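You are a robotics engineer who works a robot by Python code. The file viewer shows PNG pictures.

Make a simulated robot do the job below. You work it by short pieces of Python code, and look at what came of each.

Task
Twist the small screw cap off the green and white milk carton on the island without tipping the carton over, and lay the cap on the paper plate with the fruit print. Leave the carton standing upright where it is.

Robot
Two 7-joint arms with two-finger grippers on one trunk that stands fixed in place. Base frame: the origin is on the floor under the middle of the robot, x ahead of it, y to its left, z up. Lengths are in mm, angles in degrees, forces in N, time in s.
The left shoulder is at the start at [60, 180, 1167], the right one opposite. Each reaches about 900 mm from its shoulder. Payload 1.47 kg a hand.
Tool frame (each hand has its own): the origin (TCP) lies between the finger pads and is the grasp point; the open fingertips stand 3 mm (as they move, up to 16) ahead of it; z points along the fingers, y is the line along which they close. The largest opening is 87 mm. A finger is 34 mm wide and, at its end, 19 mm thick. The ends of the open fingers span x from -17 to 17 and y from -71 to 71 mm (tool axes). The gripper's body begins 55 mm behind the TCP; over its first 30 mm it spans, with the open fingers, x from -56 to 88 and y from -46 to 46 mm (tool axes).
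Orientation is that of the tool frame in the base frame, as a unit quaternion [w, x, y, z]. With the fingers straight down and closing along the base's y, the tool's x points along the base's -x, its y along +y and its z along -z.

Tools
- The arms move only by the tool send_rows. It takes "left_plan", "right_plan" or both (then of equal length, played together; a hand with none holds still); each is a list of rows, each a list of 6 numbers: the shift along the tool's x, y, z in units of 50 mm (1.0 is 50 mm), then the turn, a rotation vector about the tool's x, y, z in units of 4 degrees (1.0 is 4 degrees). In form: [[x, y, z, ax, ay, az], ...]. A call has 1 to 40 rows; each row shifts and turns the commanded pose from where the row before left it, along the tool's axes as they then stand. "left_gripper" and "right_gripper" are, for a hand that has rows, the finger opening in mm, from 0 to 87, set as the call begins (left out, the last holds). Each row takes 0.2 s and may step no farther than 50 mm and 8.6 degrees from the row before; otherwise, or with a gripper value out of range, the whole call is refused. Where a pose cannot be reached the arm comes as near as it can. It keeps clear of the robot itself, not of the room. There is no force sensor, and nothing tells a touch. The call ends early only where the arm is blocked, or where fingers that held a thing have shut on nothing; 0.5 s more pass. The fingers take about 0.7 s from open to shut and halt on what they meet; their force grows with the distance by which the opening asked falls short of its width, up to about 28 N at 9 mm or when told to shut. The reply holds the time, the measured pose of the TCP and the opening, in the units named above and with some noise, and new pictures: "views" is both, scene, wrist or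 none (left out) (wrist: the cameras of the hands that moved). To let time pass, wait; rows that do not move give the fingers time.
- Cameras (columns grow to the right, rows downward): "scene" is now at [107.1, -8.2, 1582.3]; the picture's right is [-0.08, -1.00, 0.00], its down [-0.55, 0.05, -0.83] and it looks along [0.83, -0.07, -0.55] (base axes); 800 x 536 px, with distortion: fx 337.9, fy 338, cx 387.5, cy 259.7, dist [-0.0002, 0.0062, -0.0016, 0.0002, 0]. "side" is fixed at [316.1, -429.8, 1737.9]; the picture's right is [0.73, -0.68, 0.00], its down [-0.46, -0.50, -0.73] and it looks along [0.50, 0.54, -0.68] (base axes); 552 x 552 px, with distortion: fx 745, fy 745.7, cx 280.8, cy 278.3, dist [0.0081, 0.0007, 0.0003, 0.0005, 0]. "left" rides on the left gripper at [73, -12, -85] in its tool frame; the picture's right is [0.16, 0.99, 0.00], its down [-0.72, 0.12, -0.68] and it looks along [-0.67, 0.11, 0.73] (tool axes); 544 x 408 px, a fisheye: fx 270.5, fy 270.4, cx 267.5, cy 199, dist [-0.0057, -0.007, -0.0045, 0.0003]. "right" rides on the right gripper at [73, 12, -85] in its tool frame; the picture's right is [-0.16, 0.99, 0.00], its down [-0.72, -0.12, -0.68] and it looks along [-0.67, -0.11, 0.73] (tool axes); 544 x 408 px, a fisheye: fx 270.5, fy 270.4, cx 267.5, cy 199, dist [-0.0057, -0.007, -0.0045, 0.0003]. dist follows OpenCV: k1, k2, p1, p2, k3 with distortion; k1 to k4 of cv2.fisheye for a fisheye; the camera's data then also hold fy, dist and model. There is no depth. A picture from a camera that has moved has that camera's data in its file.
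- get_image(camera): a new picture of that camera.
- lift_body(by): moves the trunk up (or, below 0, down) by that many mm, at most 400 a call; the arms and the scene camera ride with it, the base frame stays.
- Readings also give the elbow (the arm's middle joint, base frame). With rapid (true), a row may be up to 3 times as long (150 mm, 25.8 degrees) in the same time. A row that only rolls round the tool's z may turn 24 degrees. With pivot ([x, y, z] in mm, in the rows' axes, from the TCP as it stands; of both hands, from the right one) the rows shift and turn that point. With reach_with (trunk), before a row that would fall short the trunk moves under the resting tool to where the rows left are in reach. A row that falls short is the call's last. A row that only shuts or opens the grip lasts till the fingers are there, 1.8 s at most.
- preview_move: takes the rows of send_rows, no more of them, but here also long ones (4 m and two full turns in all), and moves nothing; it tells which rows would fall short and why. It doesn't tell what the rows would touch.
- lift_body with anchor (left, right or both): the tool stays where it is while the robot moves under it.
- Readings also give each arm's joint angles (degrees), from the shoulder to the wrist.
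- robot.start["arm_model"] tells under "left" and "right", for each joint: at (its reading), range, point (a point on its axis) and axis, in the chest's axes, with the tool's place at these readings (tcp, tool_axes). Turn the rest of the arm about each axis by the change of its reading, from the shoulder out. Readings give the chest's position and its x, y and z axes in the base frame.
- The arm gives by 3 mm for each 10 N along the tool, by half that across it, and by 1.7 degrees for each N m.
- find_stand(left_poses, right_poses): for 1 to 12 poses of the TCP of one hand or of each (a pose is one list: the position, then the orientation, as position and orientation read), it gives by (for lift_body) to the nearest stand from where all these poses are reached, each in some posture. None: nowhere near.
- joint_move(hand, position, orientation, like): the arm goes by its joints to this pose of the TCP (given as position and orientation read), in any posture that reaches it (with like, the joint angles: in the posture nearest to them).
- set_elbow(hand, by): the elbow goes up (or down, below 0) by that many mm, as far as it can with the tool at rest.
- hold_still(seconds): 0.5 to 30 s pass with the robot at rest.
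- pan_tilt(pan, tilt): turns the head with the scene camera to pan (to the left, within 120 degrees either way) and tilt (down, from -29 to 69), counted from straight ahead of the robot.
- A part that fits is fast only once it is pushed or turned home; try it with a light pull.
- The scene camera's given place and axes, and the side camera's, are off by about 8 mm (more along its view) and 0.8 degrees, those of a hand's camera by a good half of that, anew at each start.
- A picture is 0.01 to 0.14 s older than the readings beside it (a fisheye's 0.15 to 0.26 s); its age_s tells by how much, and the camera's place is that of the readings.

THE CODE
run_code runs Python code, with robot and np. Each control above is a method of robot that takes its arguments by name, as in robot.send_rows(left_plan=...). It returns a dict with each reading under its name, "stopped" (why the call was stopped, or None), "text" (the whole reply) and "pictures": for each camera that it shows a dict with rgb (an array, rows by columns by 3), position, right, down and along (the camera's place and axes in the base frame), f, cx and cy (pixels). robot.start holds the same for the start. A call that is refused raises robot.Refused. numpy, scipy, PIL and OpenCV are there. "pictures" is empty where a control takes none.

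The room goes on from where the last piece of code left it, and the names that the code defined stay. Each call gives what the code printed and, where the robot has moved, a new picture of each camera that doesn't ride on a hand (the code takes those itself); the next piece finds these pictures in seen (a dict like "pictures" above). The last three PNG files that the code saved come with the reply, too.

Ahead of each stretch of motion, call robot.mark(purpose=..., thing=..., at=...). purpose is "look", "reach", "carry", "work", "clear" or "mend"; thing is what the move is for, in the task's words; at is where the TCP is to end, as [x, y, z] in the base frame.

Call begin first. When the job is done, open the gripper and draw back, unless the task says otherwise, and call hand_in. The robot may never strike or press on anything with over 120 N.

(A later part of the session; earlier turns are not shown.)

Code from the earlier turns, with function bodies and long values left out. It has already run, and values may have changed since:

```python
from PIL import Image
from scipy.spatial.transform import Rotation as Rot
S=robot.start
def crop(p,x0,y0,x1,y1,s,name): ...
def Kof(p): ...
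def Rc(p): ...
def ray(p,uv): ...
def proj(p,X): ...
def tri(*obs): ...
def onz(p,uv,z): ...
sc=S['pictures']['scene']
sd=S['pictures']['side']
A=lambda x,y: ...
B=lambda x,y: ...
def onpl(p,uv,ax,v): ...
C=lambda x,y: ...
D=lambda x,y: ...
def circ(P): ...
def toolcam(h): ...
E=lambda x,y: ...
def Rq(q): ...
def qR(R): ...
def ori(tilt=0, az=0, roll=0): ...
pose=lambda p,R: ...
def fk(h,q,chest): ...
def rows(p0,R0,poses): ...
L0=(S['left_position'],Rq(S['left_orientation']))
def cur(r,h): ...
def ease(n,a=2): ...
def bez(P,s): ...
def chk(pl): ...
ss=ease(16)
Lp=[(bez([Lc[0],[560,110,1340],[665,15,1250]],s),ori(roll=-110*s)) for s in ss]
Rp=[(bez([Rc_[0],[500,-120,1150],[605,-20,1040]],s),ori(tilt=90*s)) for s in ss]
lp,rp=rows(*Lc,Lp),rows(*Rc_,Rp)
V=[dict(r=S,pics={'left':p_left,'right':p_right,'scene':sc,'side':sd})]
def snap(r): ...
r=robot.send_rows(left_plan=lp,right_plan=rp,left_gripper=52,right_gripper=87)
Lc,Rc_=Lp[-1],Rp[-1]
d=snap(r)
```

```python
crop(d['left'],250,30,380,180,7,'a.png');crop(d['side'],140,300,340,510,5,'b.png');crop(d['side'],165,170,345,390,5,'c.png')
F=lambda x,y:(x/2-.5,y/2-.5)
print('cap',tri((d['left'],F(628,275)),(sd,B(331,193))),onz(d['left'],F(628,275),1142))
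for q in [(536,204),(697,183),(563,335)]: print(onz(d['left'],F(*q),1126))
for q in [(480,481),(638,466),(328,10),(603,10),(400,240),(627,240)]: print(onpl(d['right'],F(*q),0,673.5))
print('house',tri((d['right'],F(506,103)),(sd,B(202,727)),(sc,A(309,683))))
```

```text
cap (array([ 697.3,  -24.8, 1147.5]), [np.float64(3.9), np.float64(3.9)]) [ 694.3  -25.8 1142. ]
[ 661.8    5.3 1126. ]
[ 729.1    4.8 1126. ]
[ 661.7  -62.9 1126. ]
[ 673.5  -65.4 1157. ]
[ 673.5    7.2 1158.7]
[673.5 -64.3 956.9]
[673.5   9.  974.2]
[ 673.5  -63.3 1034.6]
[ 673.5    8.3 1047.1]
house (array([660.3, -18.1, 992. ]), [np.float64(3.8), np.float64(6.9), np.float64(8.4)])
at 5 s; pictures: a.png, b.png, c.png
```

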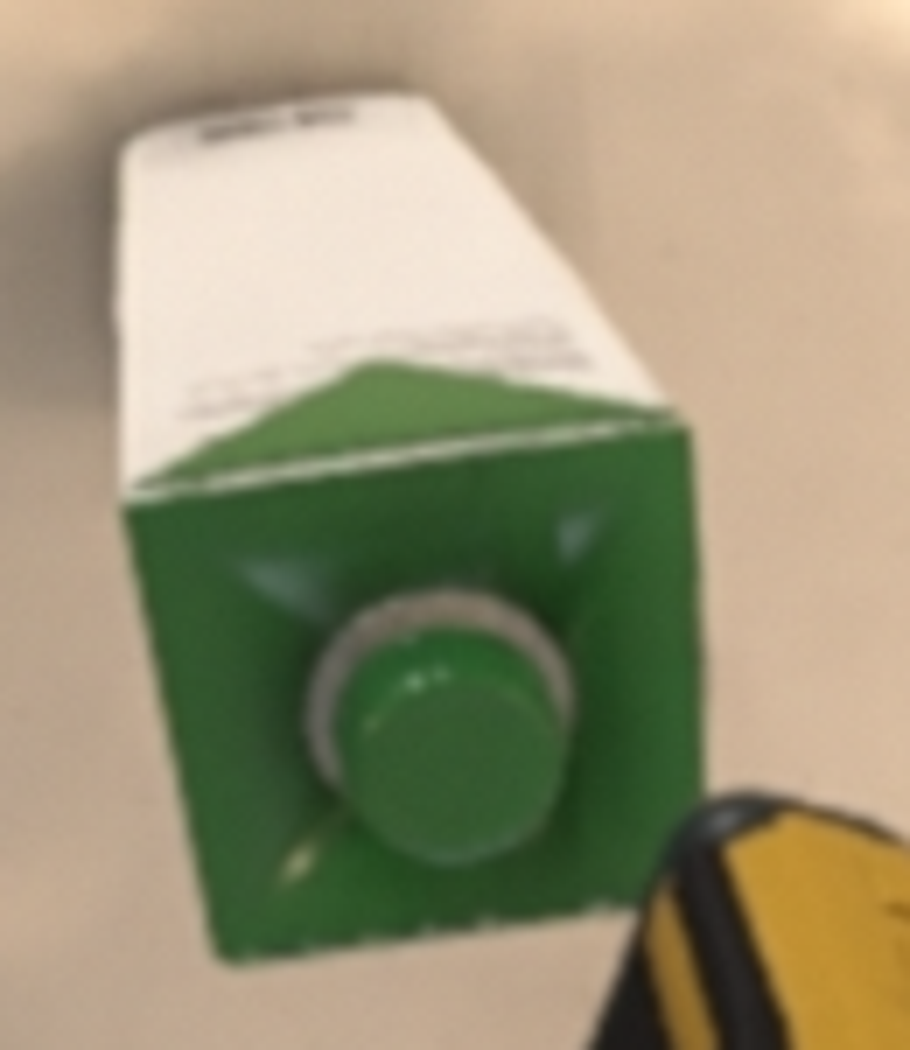

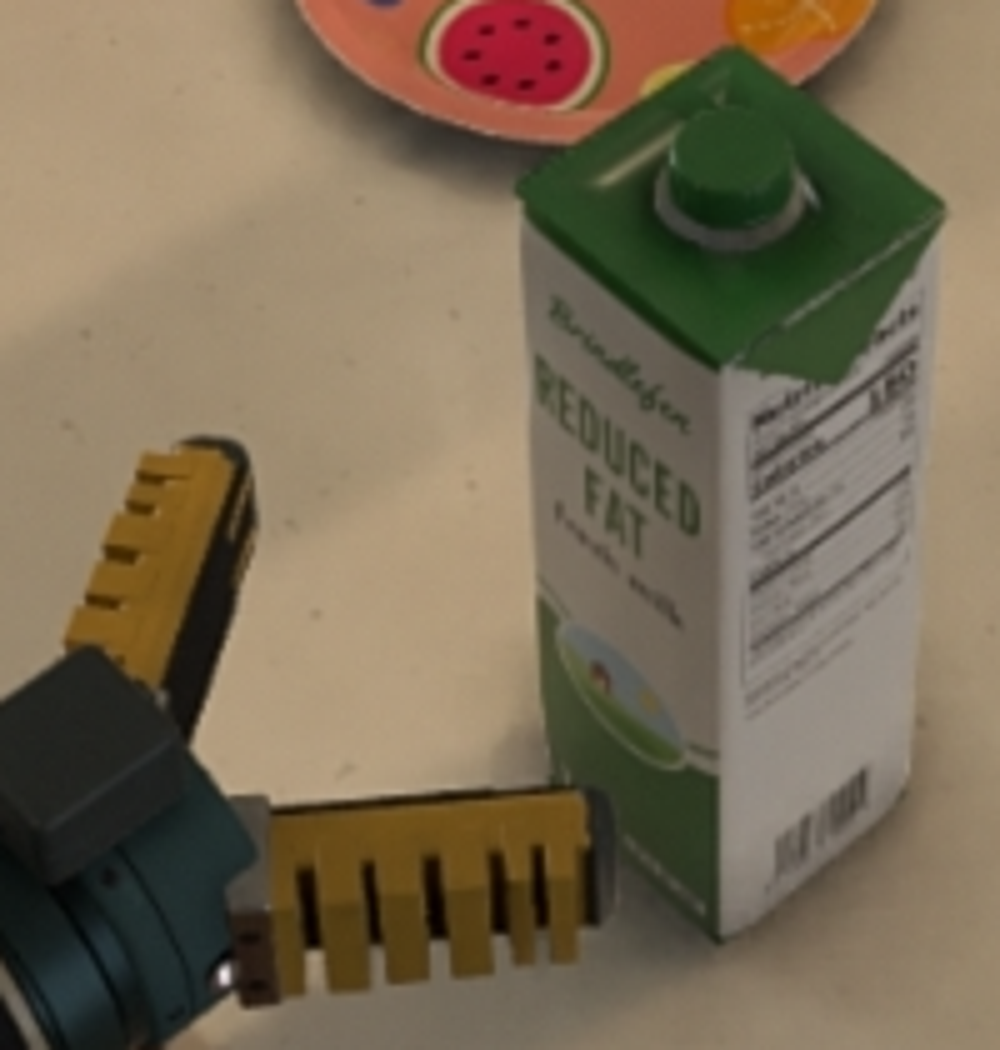

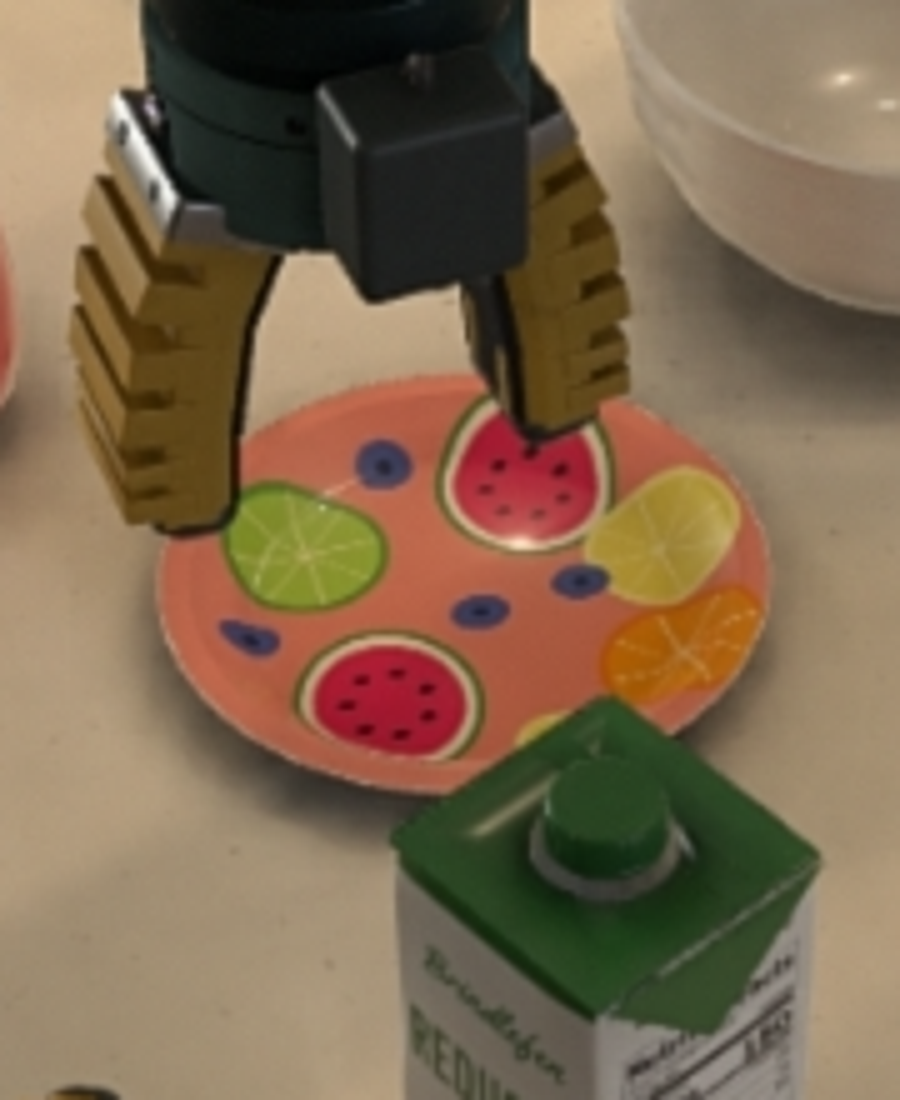

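```python
def two(p,b1,b2,s,name):
    ims=[np.array(Image.fromarray(p['rgb'][y0:y1,x0:x1]).resize(((x1-x0)*s,(y1-y0)*s),Image.BICUBIC)) for x0,y0,x1,y1 in (b1,b2)]
    im=np.hstack(ims);Image.fromarray((255*(im/255.)**.7).astype('uint8')).save(name)
two(V[1]['pics']['left'],(70,120,170,340),(370,140,470,360),5,'a.png')
two(V[2]['pics']['right'],(90,160,190,380),(370,145,470,365),5,'b.png')
crop(d['left'],130,30,260,180,7,'c.png')
```

```text
at 5 s; pictures: a.png, b.png, c.png
```

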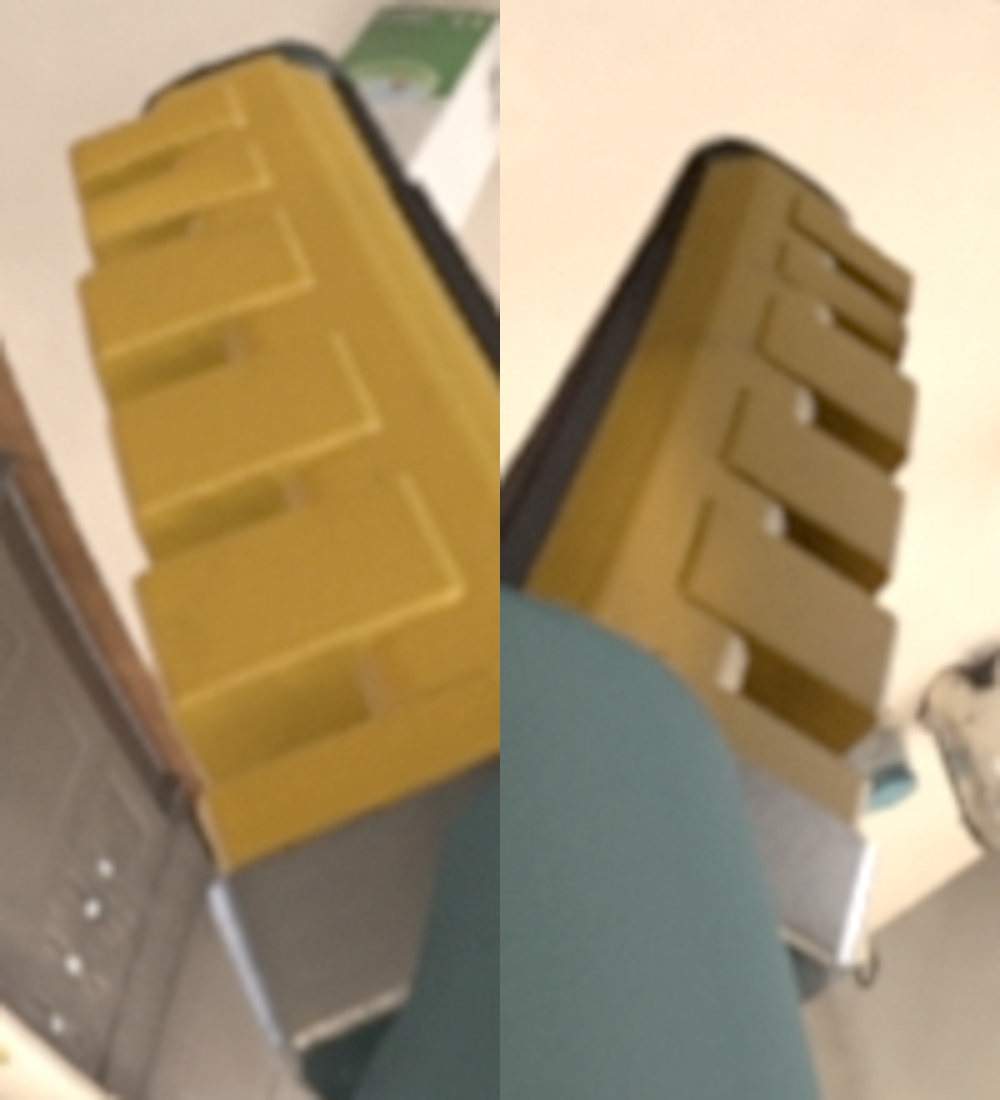

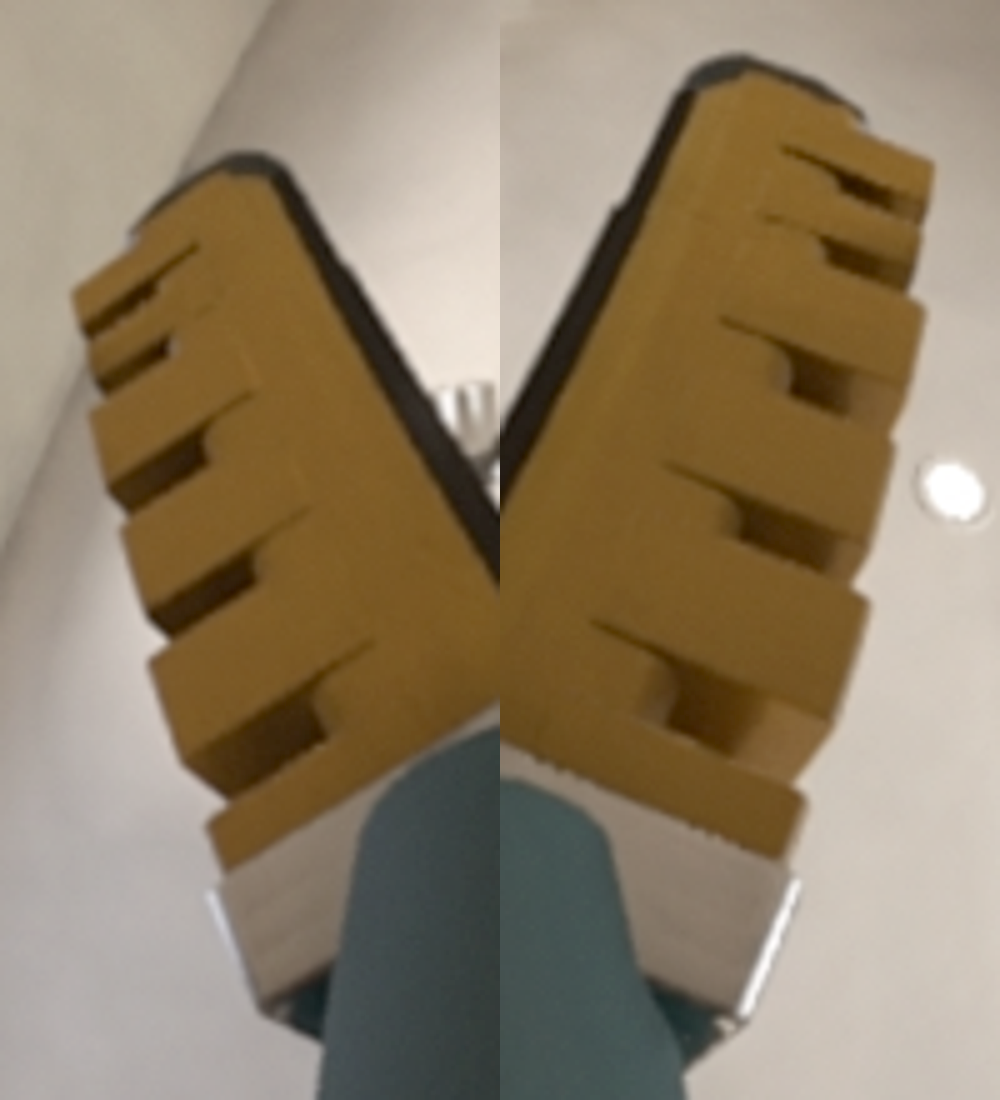

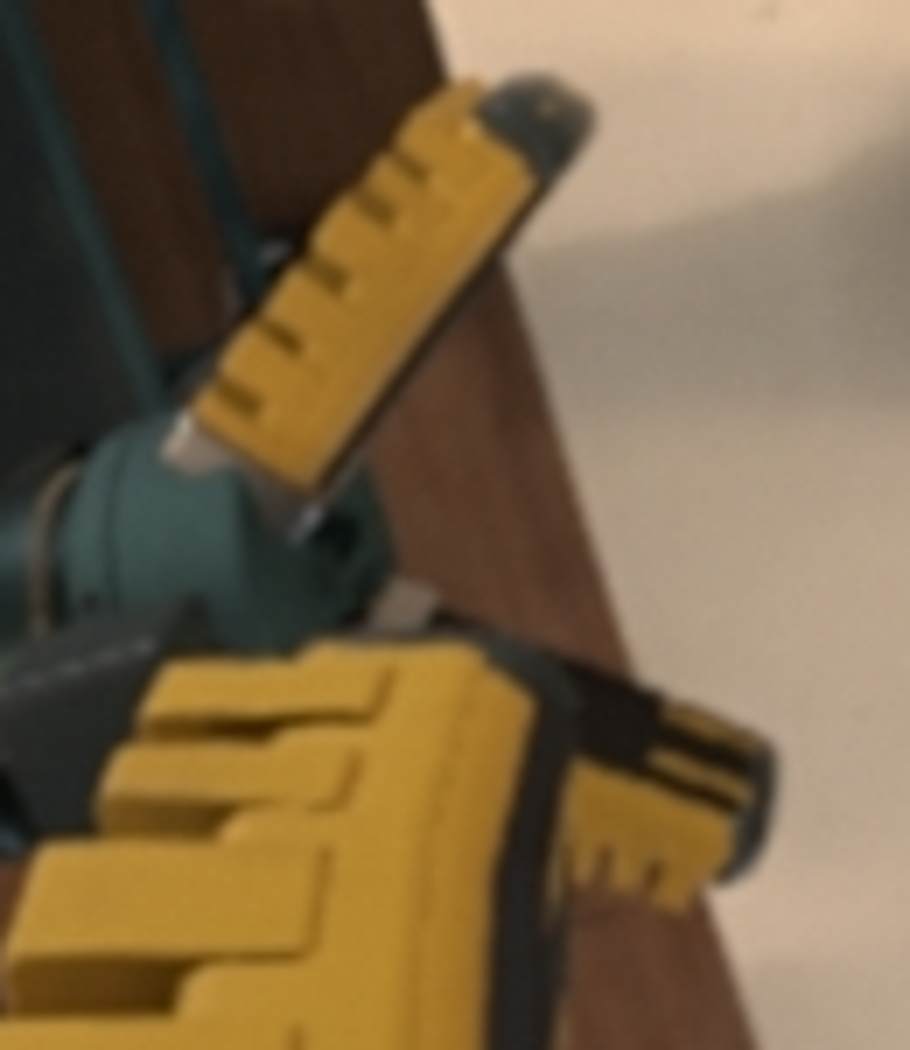

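```python
from scipy.optimize import least_squares
cr=lambda x0,y0,s,ox=0:(lambda x,y:(x0+(x-ox)/s-.5,y0+y/s-.5))
OB=[] # (view,cam,key,uv,sigma)
def addg(v,c,h,sx,sy,f,dd,sig=.7):
    for k,q in dd.items(): OB.append((v,c,('g',h,k,sx,sy),f(*q),sig))
addg(1,'left','left',1,-1,cr(70,120,5),dict(K1=(70,148),K3=(78,280),K5=(134,578),K6=(198,795),M=(295,1050)))
addg(1,'left','left',1,1,cr(370,140,5,500),dict(K1=(913,274),K3=(917,388),K5=(897,618),K6=(862,782),M=(848,966)))
addg(2,'right','right',1,-1,cr(90,160,5),dict(K1=(71,293),K3=(88,412),K5=(149,661),K6=(207,824),M=(262,1010)))
addg(2,'right','right',1,1,cr(370,145,5,500),dict(K1=(935,163),K3=(926,306),K5=(871,600),K6=(807,797),M=(745,1018)))
f=cr(140,300,5)
addg(2,'side','right',-1,-1,f,dict(K1=(583,872),K3=(487,885),K5=(365,902),K6=(303,908)),1.2)
addg(2,'side','right',1,-1,f,dict(K1=(577,958),K3=(493,972),K5=(370,987),K6=(305,995)),1)
addg(2,'side','right',-1,1,f,dict(K1=(143,454),K3=(110,516),K5=(73,610)),1)
f=cr(450,190,6)
addg(0,'scene','right',1,1,f,dict(K1=(146,640),K3=(207,582),K5=(308,487),K6=(350,432)),1)
addg(0,'scene','right',-1,1,f,dict(K1=(90,538),K3=(143,472),K5=(233,383),K6=(282,333)),1)
addg(0,'scene','left',-1,-1,C,dict(K1=(521,362),K3=(447,297),K5=(341,208),K6=(278,160)),1)
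def adds(v,c,f,dd,sig=.8):
    for k,q in dd.items(): OB.append((v,c,('s',k),f(*q),sig))
adds(0,'scene',A,dict(cap=(316,163),tFL=(196,286),tFR=(448,278),tBR=(430,133),tBL=(195,146),bFL=(235,848),bFR=(438,838),house=(309,683),sun=(367,660)))
adds(0,'side',B,dict(cap=(331,196),tFL=(118,240),tFR=(324,403),tBR=(545,260),tBL=(333,96),bFL=(148,830),bFR=(320,993),house=(202,727),sun=(248,752)))
adds(2,'left',cr(250,30,7),dict(cap=(457,772),tFL=(123,503),tBL=(690,425),tFR=(222,965)))
adds(2,'right',F,dict(tFR=(480,481),tFL=(638,466),house=(506,103),sun=(448,138),berry=(1065,176),sw=(48,269)))
adds(0,'right',cr(330,130,8),dict(bFR=(215,145),bFL=(428,127),house=(432,285),sun=(380,305)))
adds(0,'scene',C,dict(bm=(744,563),br=(777,518),bf=(603,538),bn=(641,652),lime=(609,603),mn=(755,630),mf=(688,491)),.6)
adds(0,'side',D,dict(bm=(426,373),br=(547,338),bf=(310,199),bn=(150,407),lime=(215,308),mn=(316,484),mf=(478,218)),.6)
adds(0,'left',E,dict(bm=(498,262),br=(487,278),bf=(548,280),bn=(533,232),lime=(543,255),mn=(495,236),mf=(519,292),berry=(649,326)))
I=lambda x,y:(x,y)
adds(2,'side',I,dict(berry=(152.5,189)));adds(1,'scene',I,dict(berry=(208,304)));adds(2,'scene',I,dict(sw=(716.5,122)))
def corr(v,c,e):
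    p=dict(V[v]['pics'][c]);R=Rc(p);p['position']=p['position']+R@e[:3];R2=R@Rot.from_rotvec(np.radians(e[3:])).as_matrix()
    p['right'],p['down'],p['along']=R2.T;return p
CAMS=['left','right','scene','side']
BOX=['cap','tFL','tFR','tBR','tBL','bFL','bFR','bBL','bBR']
def solve(verbose=True):
    global ER,BX,GP,SP
    gk=sorted({o[2][2] for o in OB if o[2][0]=='g'});sk=sorted({o[2][1] for o in OB if o[2][0]=='s' and o[2][1] not in BOX})
    g0=dict(K1=[15,72,-16],K3=[16,63,-32],K5=[17,50,-55],K6=[17,42,-66],M=[17,35,-75])
    x0=[0]*24+[700,-22,0,67,1130,897,1146,65]
    for k in gk:x0+=g0.get(k,[15,45,0])
    for k in sk:x0+=list(tri(*[(V[o[0]]['pics'][o[1]],o[3]) for o in OB if o[2]==('s',k)])[0])
    def unpack(x):
        return {c:x[6*i:6*i+6] for i,c in enumerate(CAMS)},x[24:32],{k:x[32+3*i:35+3*i] for i,k in enumerate(gk)},{k:x[32+3*len(gk)+3*i:35+3*len(gk)+3*i] for i,k in enumerate(sk)}
    def res(x):
        er,bx,gp,sp=unpack(x);out=[];cc={}
        for v,c,key,uv,sig in OB:
            if key[0]=='g':
                p,R=cur(V[v]['r'],key[1])
                if c==key[1]:
                    pp=V[v]['pics'][c];R=Rot.from_matrix(Rc(pp)@MT[c][1].T);p=pp['position']-R.apply(MT[c][0])
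                X=p+R.apply(gp[key[2]]*[key[3],key[4],1])
            elif key[1]=='cap':X=[bx[0],bx[1],bx[6]]
            elif key[1] in BOX:
                k=key[1];w=bx[3] if k[0]=='t' else bx[7]
                X=Rot.from_euler('z',bx[2],degrees=True).apply([w/2*(-1 if k[1]=='F' else 1),w/2*(1 if k[2]=='L' else -1),0])+[bx[0],bx[1],bx[4] if k[0]=='t' else bx[5]]
            else:X=sp[key[1]]
            if (v,c) not in cc:cc[v,c]=corr(v,c,er[c])
            out+=list((proj(cc[v,c],X)[0]-uv)/sig)
        for c in CAMS:
            s=.6 if c in('left','right') else 1
            out+=list(er[c]/(s*np.array([6,6,9,.6,.6,.6])))
        return np.array(out)
    s=least_squares(res,np.array(x0,float),loss='soft_l1',f_scale=2,x_scale='jac',max_nfev=40)
    ER,BX,GP,SP=unpack(s.x);sdv=np.sqrt(np.diag(np.linalg.pinv(s.jac.T@s.jac)))
    np.set_printoptions(suppress=True,precision=2)
    print(ER);print('box',BX,sdv[24:32]);print(GP);print(SP)
    rr=s.fun[:2*len(OB)].reshape(-1,2);print('rms',np.sqrt((rr**2).mean()))
    for o,e in zip(OB,rr):
        if np.linalg.norm(e)>2.2:print(o[:3],e)
MT={}
for h in ['left','right']:
    ps=[];Rs=[]
    for v in V:
        p,R=cur(v['r'],h);pp=v['pics'][h];ps.append(R.inv().apply(pp['position']-p));Rs.append(R.inv().as_matrix()@Rc(pp))
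    print(h,np.round(ps,1));MT[h]=(np.array([73,-12 if h=='left' else 12,-85.]),Rot.from_matrix(np.array(Rs)).mean().as_matrix())
print(robot.get_image(camera='left')['text'])
solve()
```

```text
left [[ 73.2 -11.2 -86.4]
 [ 72.6 -11.6 -83.4]
 [ 74.4 -11.9 -84.7]]
right [[ 73.5  11.  -82.6]
 [ 73.5  10.7 -84.1]
 [ 74.3  11.  -84.4]]
taken
{'left': array([-4.04,  4.29,  0.5 , -0.4 ,  0.29,  0.21]), 'right': array([-4.82, -5.57, -5.97, -0.47,  0.33, -0.17]), 'scene': array([ 6.  ,  3.93, -2.08, -0.03,  0.48, -0.4 ]), 'side': array([-3.33, -0.42,  8.41, -0.36, -0.12, -0.19])}
box [ 691.22  -29.58    0.19   65.65 1134.88  912.02 1150.9    64.11] [0.4  0.38 0.37 0.49 0.74 1.76 1.03 1.15]
{'K1': array([ 16.67,  74.42, -15.6 ]), 'K3': array([ 17.51,  64.37, -30.75]), 'K5': array([ 17.38,  49.61, -51.97]), 'K6': array([ 16.63,  42.  , -62.59]), 'M': array([ 19.68,  33.56, -74.06])}
{'berry': array([ 800.07,  382.81, 1055.97]), 'bf': array([890.44, 288.24, 914.46]), 'bm': array([869.41, 217.11, 912.33]), 'bn': array([805.63, 253.11, 916.52]), 'br': array([902.35, 205.78, 911.96]), 'house': array([656.02, -23.28, 986.87]), 'lime': array([845.25, 274.82, 912.03]), 'mf': array([919.23, 251.46, 915.37]), 'mn': array([821.92, 205.98, 912.1 ]), 'sun': array([656.24, -39.75, 993.47]), 'sw': array([ 1888.31, -1959.64,  1250.53])}
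rms 0.5407711330437487
(0, 'side', ('s', 'tFR')) [0.16 2.97]
at 5 s; pictures: none, as the robot has not moved
```

```python
def tcam(h):
    p=dict(p_left);R=MT[h][1];e=ER[h];p['position']=MT[h][0]+R@e[:3];p['right'],p['down'],p['along']=(R@Rot.from_rotvec(np.radians(e[3:])).as_matrix()).T;return p
tl,tr=tcam('left'),tcam('right')
print(tl['position'],tr['position'])
print('open')
for q in [(400,425),(340,320),(290,235),(278,222),(700,405),(780,240),(820,165),(832,153)]: print(q,onpl(tr,E(*q),0,14))
print('53')
for q in [(448,505),(417,410),(418,320),(424,258),(405,243),(712,505),(722,440),(708,360),(694,305),(712,288)]: print(q,onpl(tl,F(*q),0,14))
cl=corr(2,'left',ER['left']);f=cr(250,30,7)
print('cap',circ([onz(cl,f(*q),1150) for q in [(350,780),(385,838),(455,866),(530,832),(566,760),(530,702),(450,683),(380,710)]]))
for z in [1134,1137,1140]:
    print(z,'ring',circ([onz(cl,f(*q),z) for q in [(325,780),(306,710),(345,625),(445,588),(540,625),(576,700)]]),'capbase',circ([onz(cl,f(*q),z) for q in [(333,730),(360,665),(445,626),(520,650),(560,710)]]))
```

```text
[ 68.92 -15.45 -87.55] [ 81.81   8.53 -85.59]
open
(400, 425) [ 14.  -22.3 -49.7]
(340, 320) [ 14.  -37.6 -28.2]
(290, 235) [ 14.  -58.   -2.2]
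(278, 222) [ 14.  -63.6   3.3]
(700, 405) [ 14.   21.2 -50.2]
(780, 240) [ 14.   42.4 -20.3]
(820, 165) [14.  59.3  0.1]
(832, 153) [14.  64.1  4. ]
53
(448, 505) [ 14.  -17.3 -49.2]
(417, 410) [ 14.  -23.3 -33.5]
(418, 320) [ 14.  -26.6 -12. ]
(424, 258) [ 14.  -29.1   9.8]
(405, 243) [ 14.  -34.2  15.6]
(712, 505) [ 14.   18.4 -46. ]
(722, 440) [ 14.   23.3 -33.2]
(708, 360) [ 14.   26.1 -12.9]
(694, 305) [14. 28.  6.]
(712, 288) [14.  35.  15.1]
cap (array([691.2, -30.5]), np.float64(12.5), array([ 0.1, -0.5,  0.4, -0.3,  0.3, -0.2, -0.3,  0.4]))
1134 ring (array([691.3, -31.1]), np.float64(17.0), array([ 0.1, -0.3,  0.2,  0.1, -0.2,  0.1])) capbase (array([691.8, -33.7]), np.float64(14.3), array([-0.1,  0.1,  0.1, -0.3,  0.1]))
1137 ring (array([691.1, -29.3]), np.float64(16.7), array([ 0.1, -0.2,  0.2,  0.1, -0.3,  0.1])) capbase (array([691.6, -31.8]), np.float64(14.1), array([-0.1,  0.1,  0.1, -0.3,  0.2]))
1140 ring (array([690.8, -27.6]), np.float64(16.5), array([ 0.1, -0.3,  0.2,  0.1, -0.2,  0.1])) capbase (array([691.3, -30.2]), np.float64(13.9), array([-0.1,  0.1,  0.1, -0.3,  0.2]))
at 5 s; pictures: none, as the robot has not moved
```

```python
ss=ease(11,2)
Lp=[(bez([Lc[0],[688,-25,1230],[691,-30,1190]],s),ori(roll=-110-73*s)) for s in ss]
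Rp=[(bez([Rc_[0],[625,-29.6,1040],[650,-29.6,1040],[679,-29.6,1040]],s),ori(tilt=90)) for s in ss]
lp,rp=rows(*Lc,Lp),rows(*Rc_,Rp);print(chk(lp),chk(rp))
t=robot.preview_move(left_plan=lp,right_plan=rp)['text'];print(t)
if 'every row' in t:
    robot.mark(purpose="reach",thing="milk carton (right hand) and its screw cap (left hand)",at=[679,-30,1040])
    r=robot.send_rows(left_plan=lp,right_plan=rp);print(r['text'])
    Lc,Rc_=Lp[-1],Rp[-1]
    d=snap(r)
    crop(d['left'],0,0,544,408,2,'a.png');crop(d['right'],0,0,544,408,2,'b.png');crop(d['side'],200,240,380,450,5,'c.png')
```

```text
(11, np.float64(10.2), np.float64(8.1)) (11, np.float64(9.2), np.float64(0.0))
every row is in reach
t: 7.6
left_position: [689.9, -29.4, 1188.6]
left_orientation: [-0.003, 1.0, -0.027, 0.001]
left_grip_width: 53.3
left_joint angles: [-13.7, 65.4, 25.1, 41.0, -40.9, 87.4, -150.4]
left_elbow: [392.3, 127.6, 1366.6]
right_position: [678.0, -31.1, 1041.4]
right_orientation: [0.706, 0.002, 0.708, 0.001]
right_grip_width: 86.7
right_joint angles: [-20.4, 67.8, -11.7, 105.3, -164.2, 79.8, 168.5]
right_elbow: [391.2, -106.9, 1360.1]
left joints allow a turn about the tool's z of: [20.0, -340.0]
right joints allow a turn about the tool's z of: [0.0, -60.0]
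trunk travel left (down, up): [-221.0, 9.0]
chest position: [30.6, 0.3, 1221.4]
chest axes: [[1.0, 0.0, 0.0], [0.0, 1.0, 0.0], [0.0, 0.0, 1.0]]
head pan, tilt: [-4.8, 33.6]
at 8 s; pictures: scene, side, a.png, b.png, c.png
```

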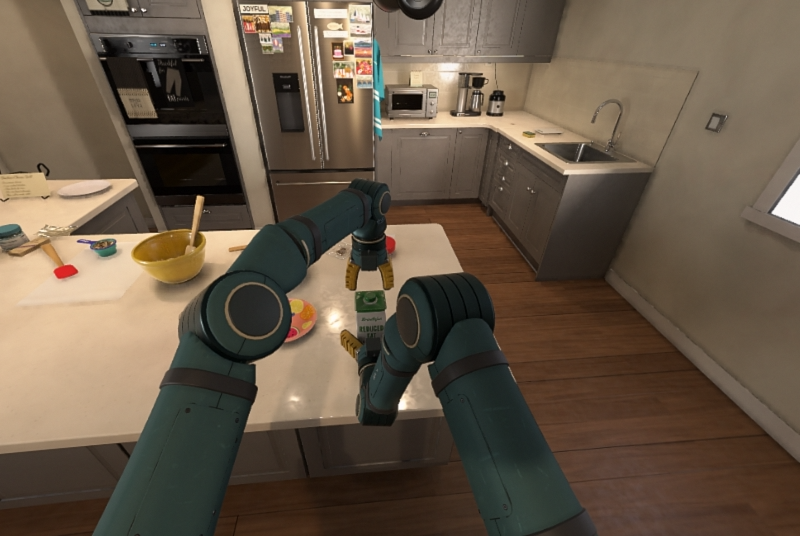

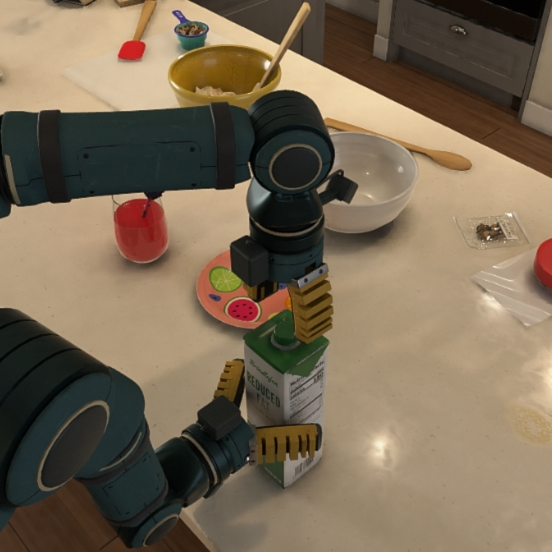

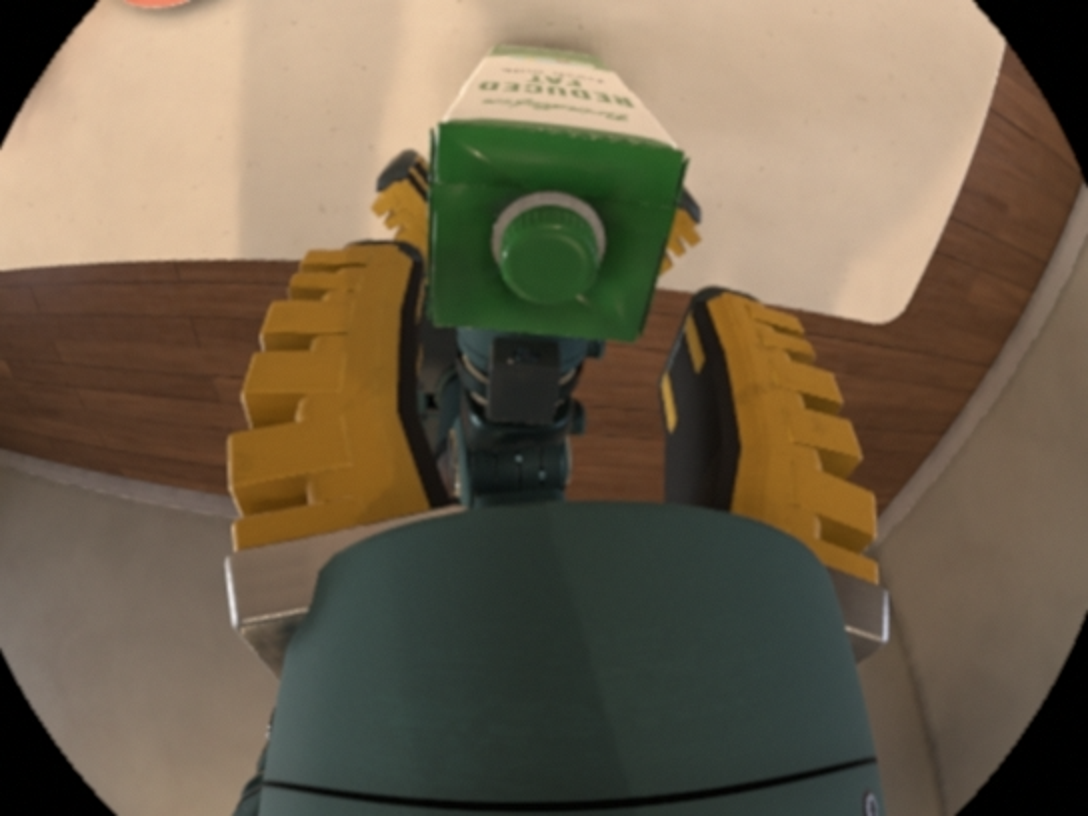

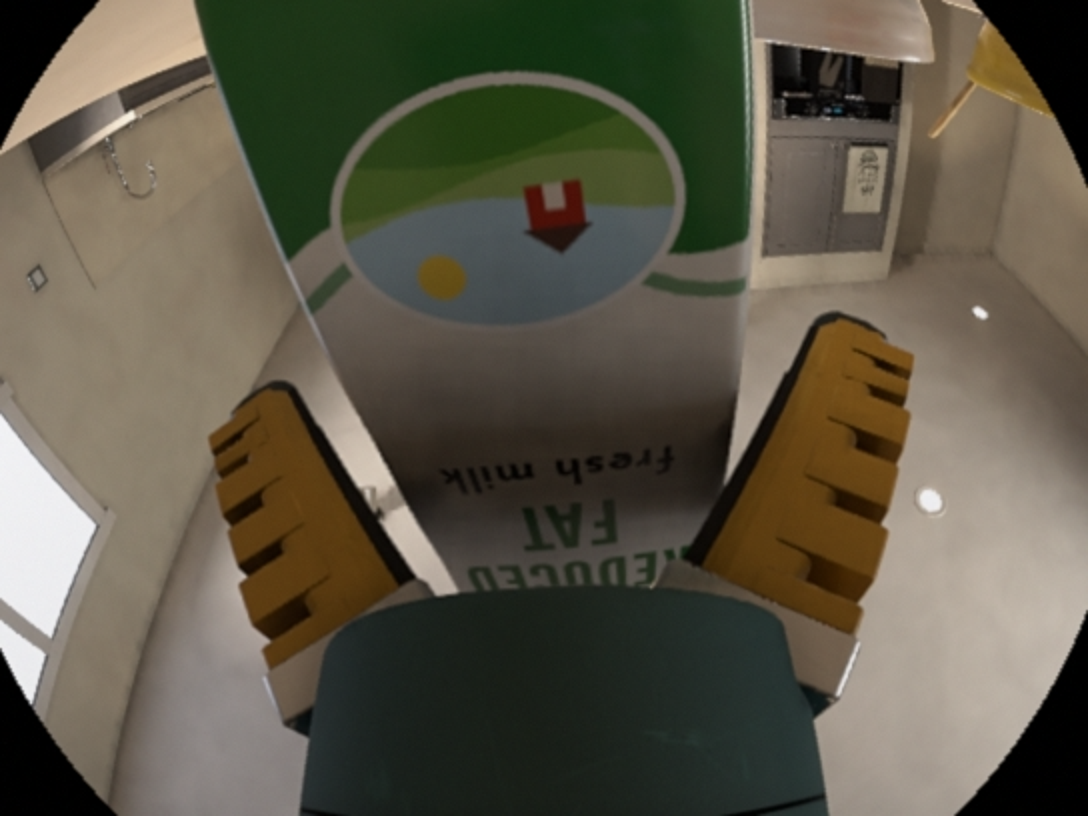

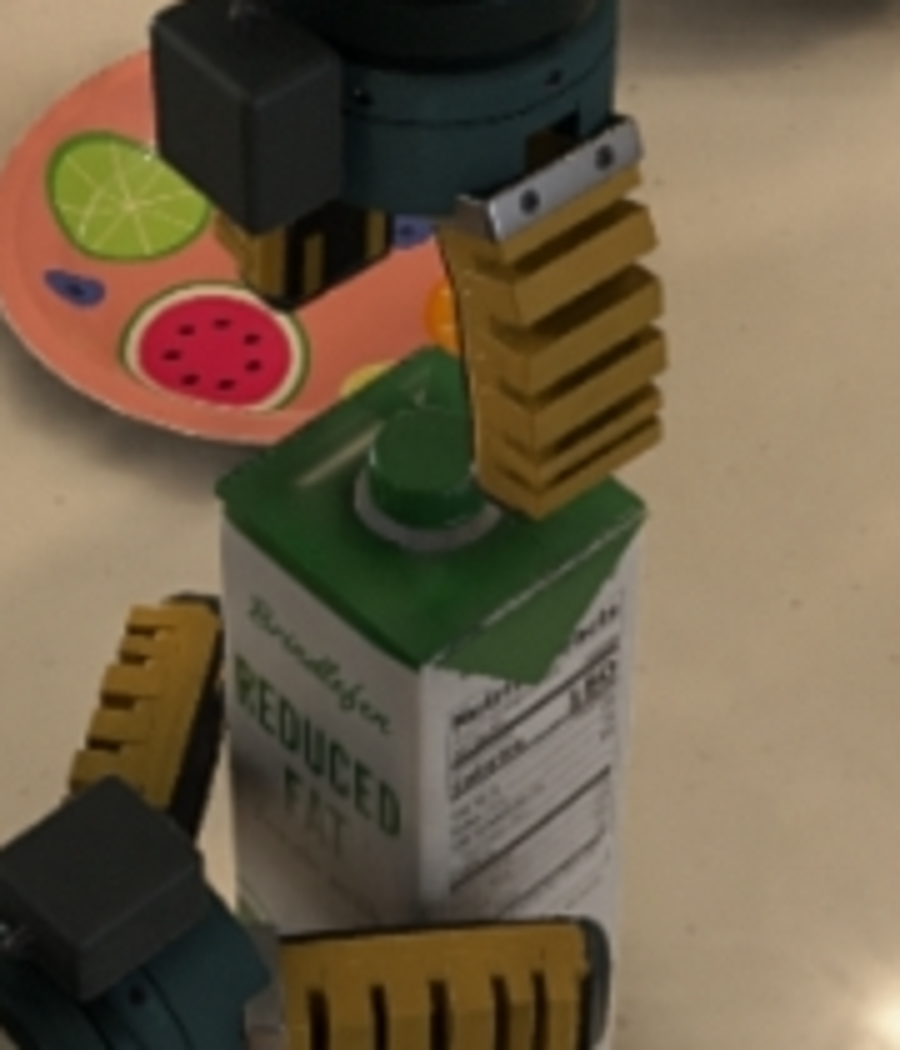

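```python
adds(3,'left',F,dict(cap=(549,266),tBL=(439,124),tBR=(684,152),tFL=(434,325),tFR=(638,341)))
adds(3,'right',F,dict(house=(556,214),sun=(442,278),sw=(37,278)))
solve()
cl=corr(3,'left',ER['left']);crr=corr(3,'right',ER['right'])
print(onz(cl,F(549,266),BX[6]))
for q in [(385,460),(731,460),(290,275),(750,250)]:print(onpl(crr,F(*q),0,659))
crop(d['left'],205,45,355,185,7,'a.png')
```

```text
{'left': array([-3.9 ,  4.57,  0.55, -0.39,  0.16,  0.23]), 'right': array([-4.58, -5.29, -5.9 , -0.47,  0.21, -0.19]), 'scene': array([ 4.67,  3.64, -2.38, -0.07,  0.64, -0.37]), 'side': array([-4.53, -0.39,  9.19, -0.4 , -0.02, -0.11])}
box [ 690.67  -30.29   -0.09   65.5  1135.04  912.22 1150.42   63.86] [0.31 0.22 0.26 0.39 0.67 1.62 0.84 1.15]
{'K1': array([ 16.44,  74.43, -15.75]), 'K3': array([ 17.27,  64.37, -30.89]), 'K5': array([ 17.12,  49.62, -52.1 ]), 'K6': array([ 16.38,  41.99, -62.72]), 'M': array([ 19.42,  33.55, -74.19])}
{'berry': array([ 799.93,  381.03, 1056.31]), 'bf': array([890.39, 286.54, 914.48]), 'bm': array([869.17, 215.5 , 912.5 ]), 'bn': array([805.63, 251.67, 916.58]), 'br': array([902.01, 204.08, 912.16]), 'house': array([655.72, -24.91, 987.13]), 'lime': array([845.25, 273.26, 912.07]), 'mf': array([919.02, 249.71, 915.47]), 'mn': array([821.73, 204.51, 912.27]), 'sun': array([655.29, -41.37, 993.68]), 'sw': array([ 1893.26, -1976.13,  1249.06])}
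rms 0.7162703745859874
(0, 'side', ('s', 'tFR')) [-0.03  2.96]
(2, 'right', ('s', 'house')) [-3.99  0.76]
(2, 'right', ('s', 'sun')) [-3.93  1.22]
[ 690.8  -30.1 1150.4]
[ 659.   -65.2 1033.1]
[ 659.     2.9 1044.4]
[659.  -65.9 990.2]
[659.    2.  997.2]
at 8 s; pictures: a.png
```

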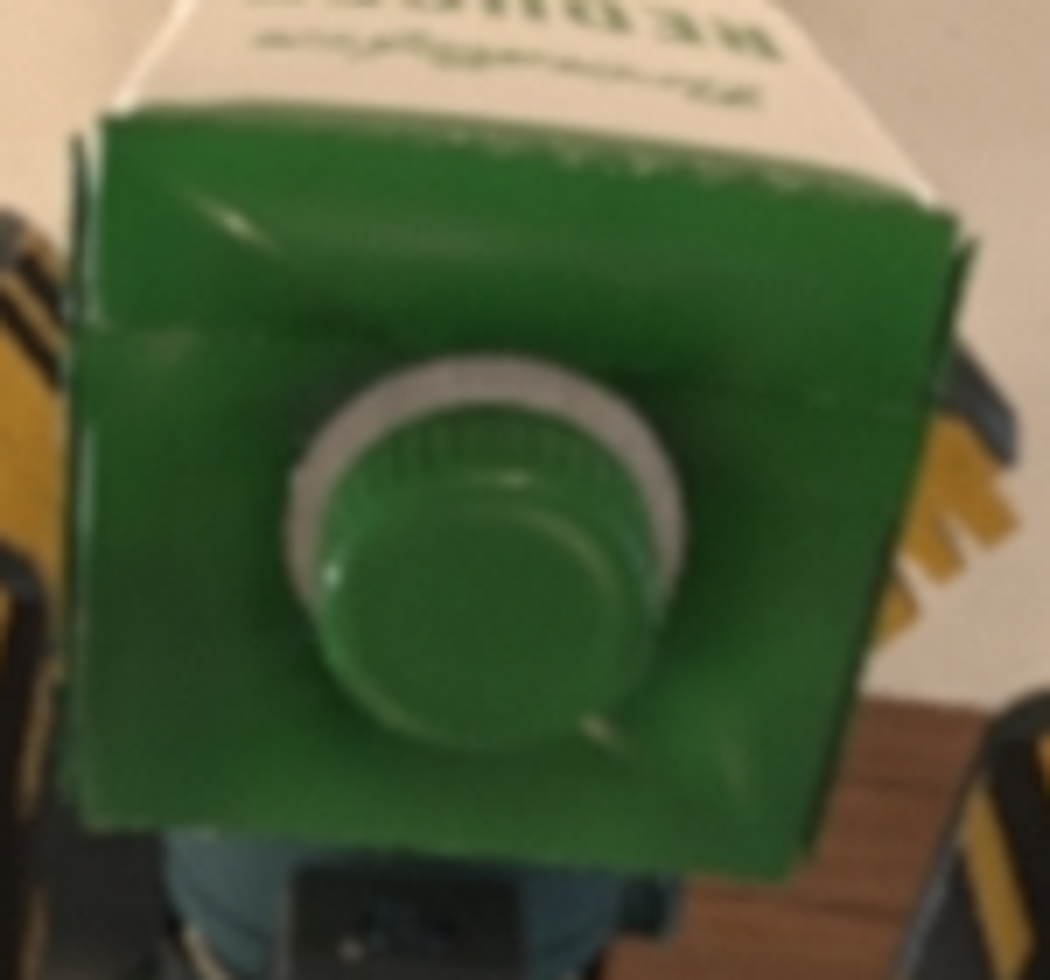

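```python
robot.mark(purpose="reach",thing="milk carton",at=[679,-30,1040])
r=robot.send_rows(right_plan=[[0,0,0,0,0,0]],right_gripper=45);print(r['text'])
d=snap(r)
crop(d['left'],205,45,355,185,7,'a.png');crop(d['right'],0,0,544,408,2,'b.png');crop(d['side'],200,290,380,500,5,'c.png')
```

```text
t: 8.3
left_position: [689.7, -29.3, 1189.4]
left_orientation: [-0.002, 1.0, -0.026, 0.001]
left_grip_width: 53.3
left_joint angles: [-13.7, 65.5, 25.0, 40.9, -40.9, 87.4, -150.4]
left_elbow: [389.5, 129.6, 1369.1]
right_position: [679.9, -30.2, 1042.5]
right_orientation: [0.708, 0.001, 0.706, 0.001]
right_grip_width: 68.4
right_joint angles: [-20.4, 67.9, -11.7, 105.0, -164.3, 79.9, 168.5]
right_elbow: [395.1, -107.0, 1356.7]
right joints allow a turn about the tool's z of: [0.0, -60.0]
trunk travel left (down, up): [-221.0, 9.0]
chest position: [30.9, 0.5, 1221.4]
chest axes: [[1.0, 0.0, -0.0003], [0.0, 1.0, -0.0002], [0.0003, 0.0002, 1.0]]
head pan, tilt: [-4.8, 33.6]
at 8 s; pictures: scene, side, a.png, b.png, c.png
```

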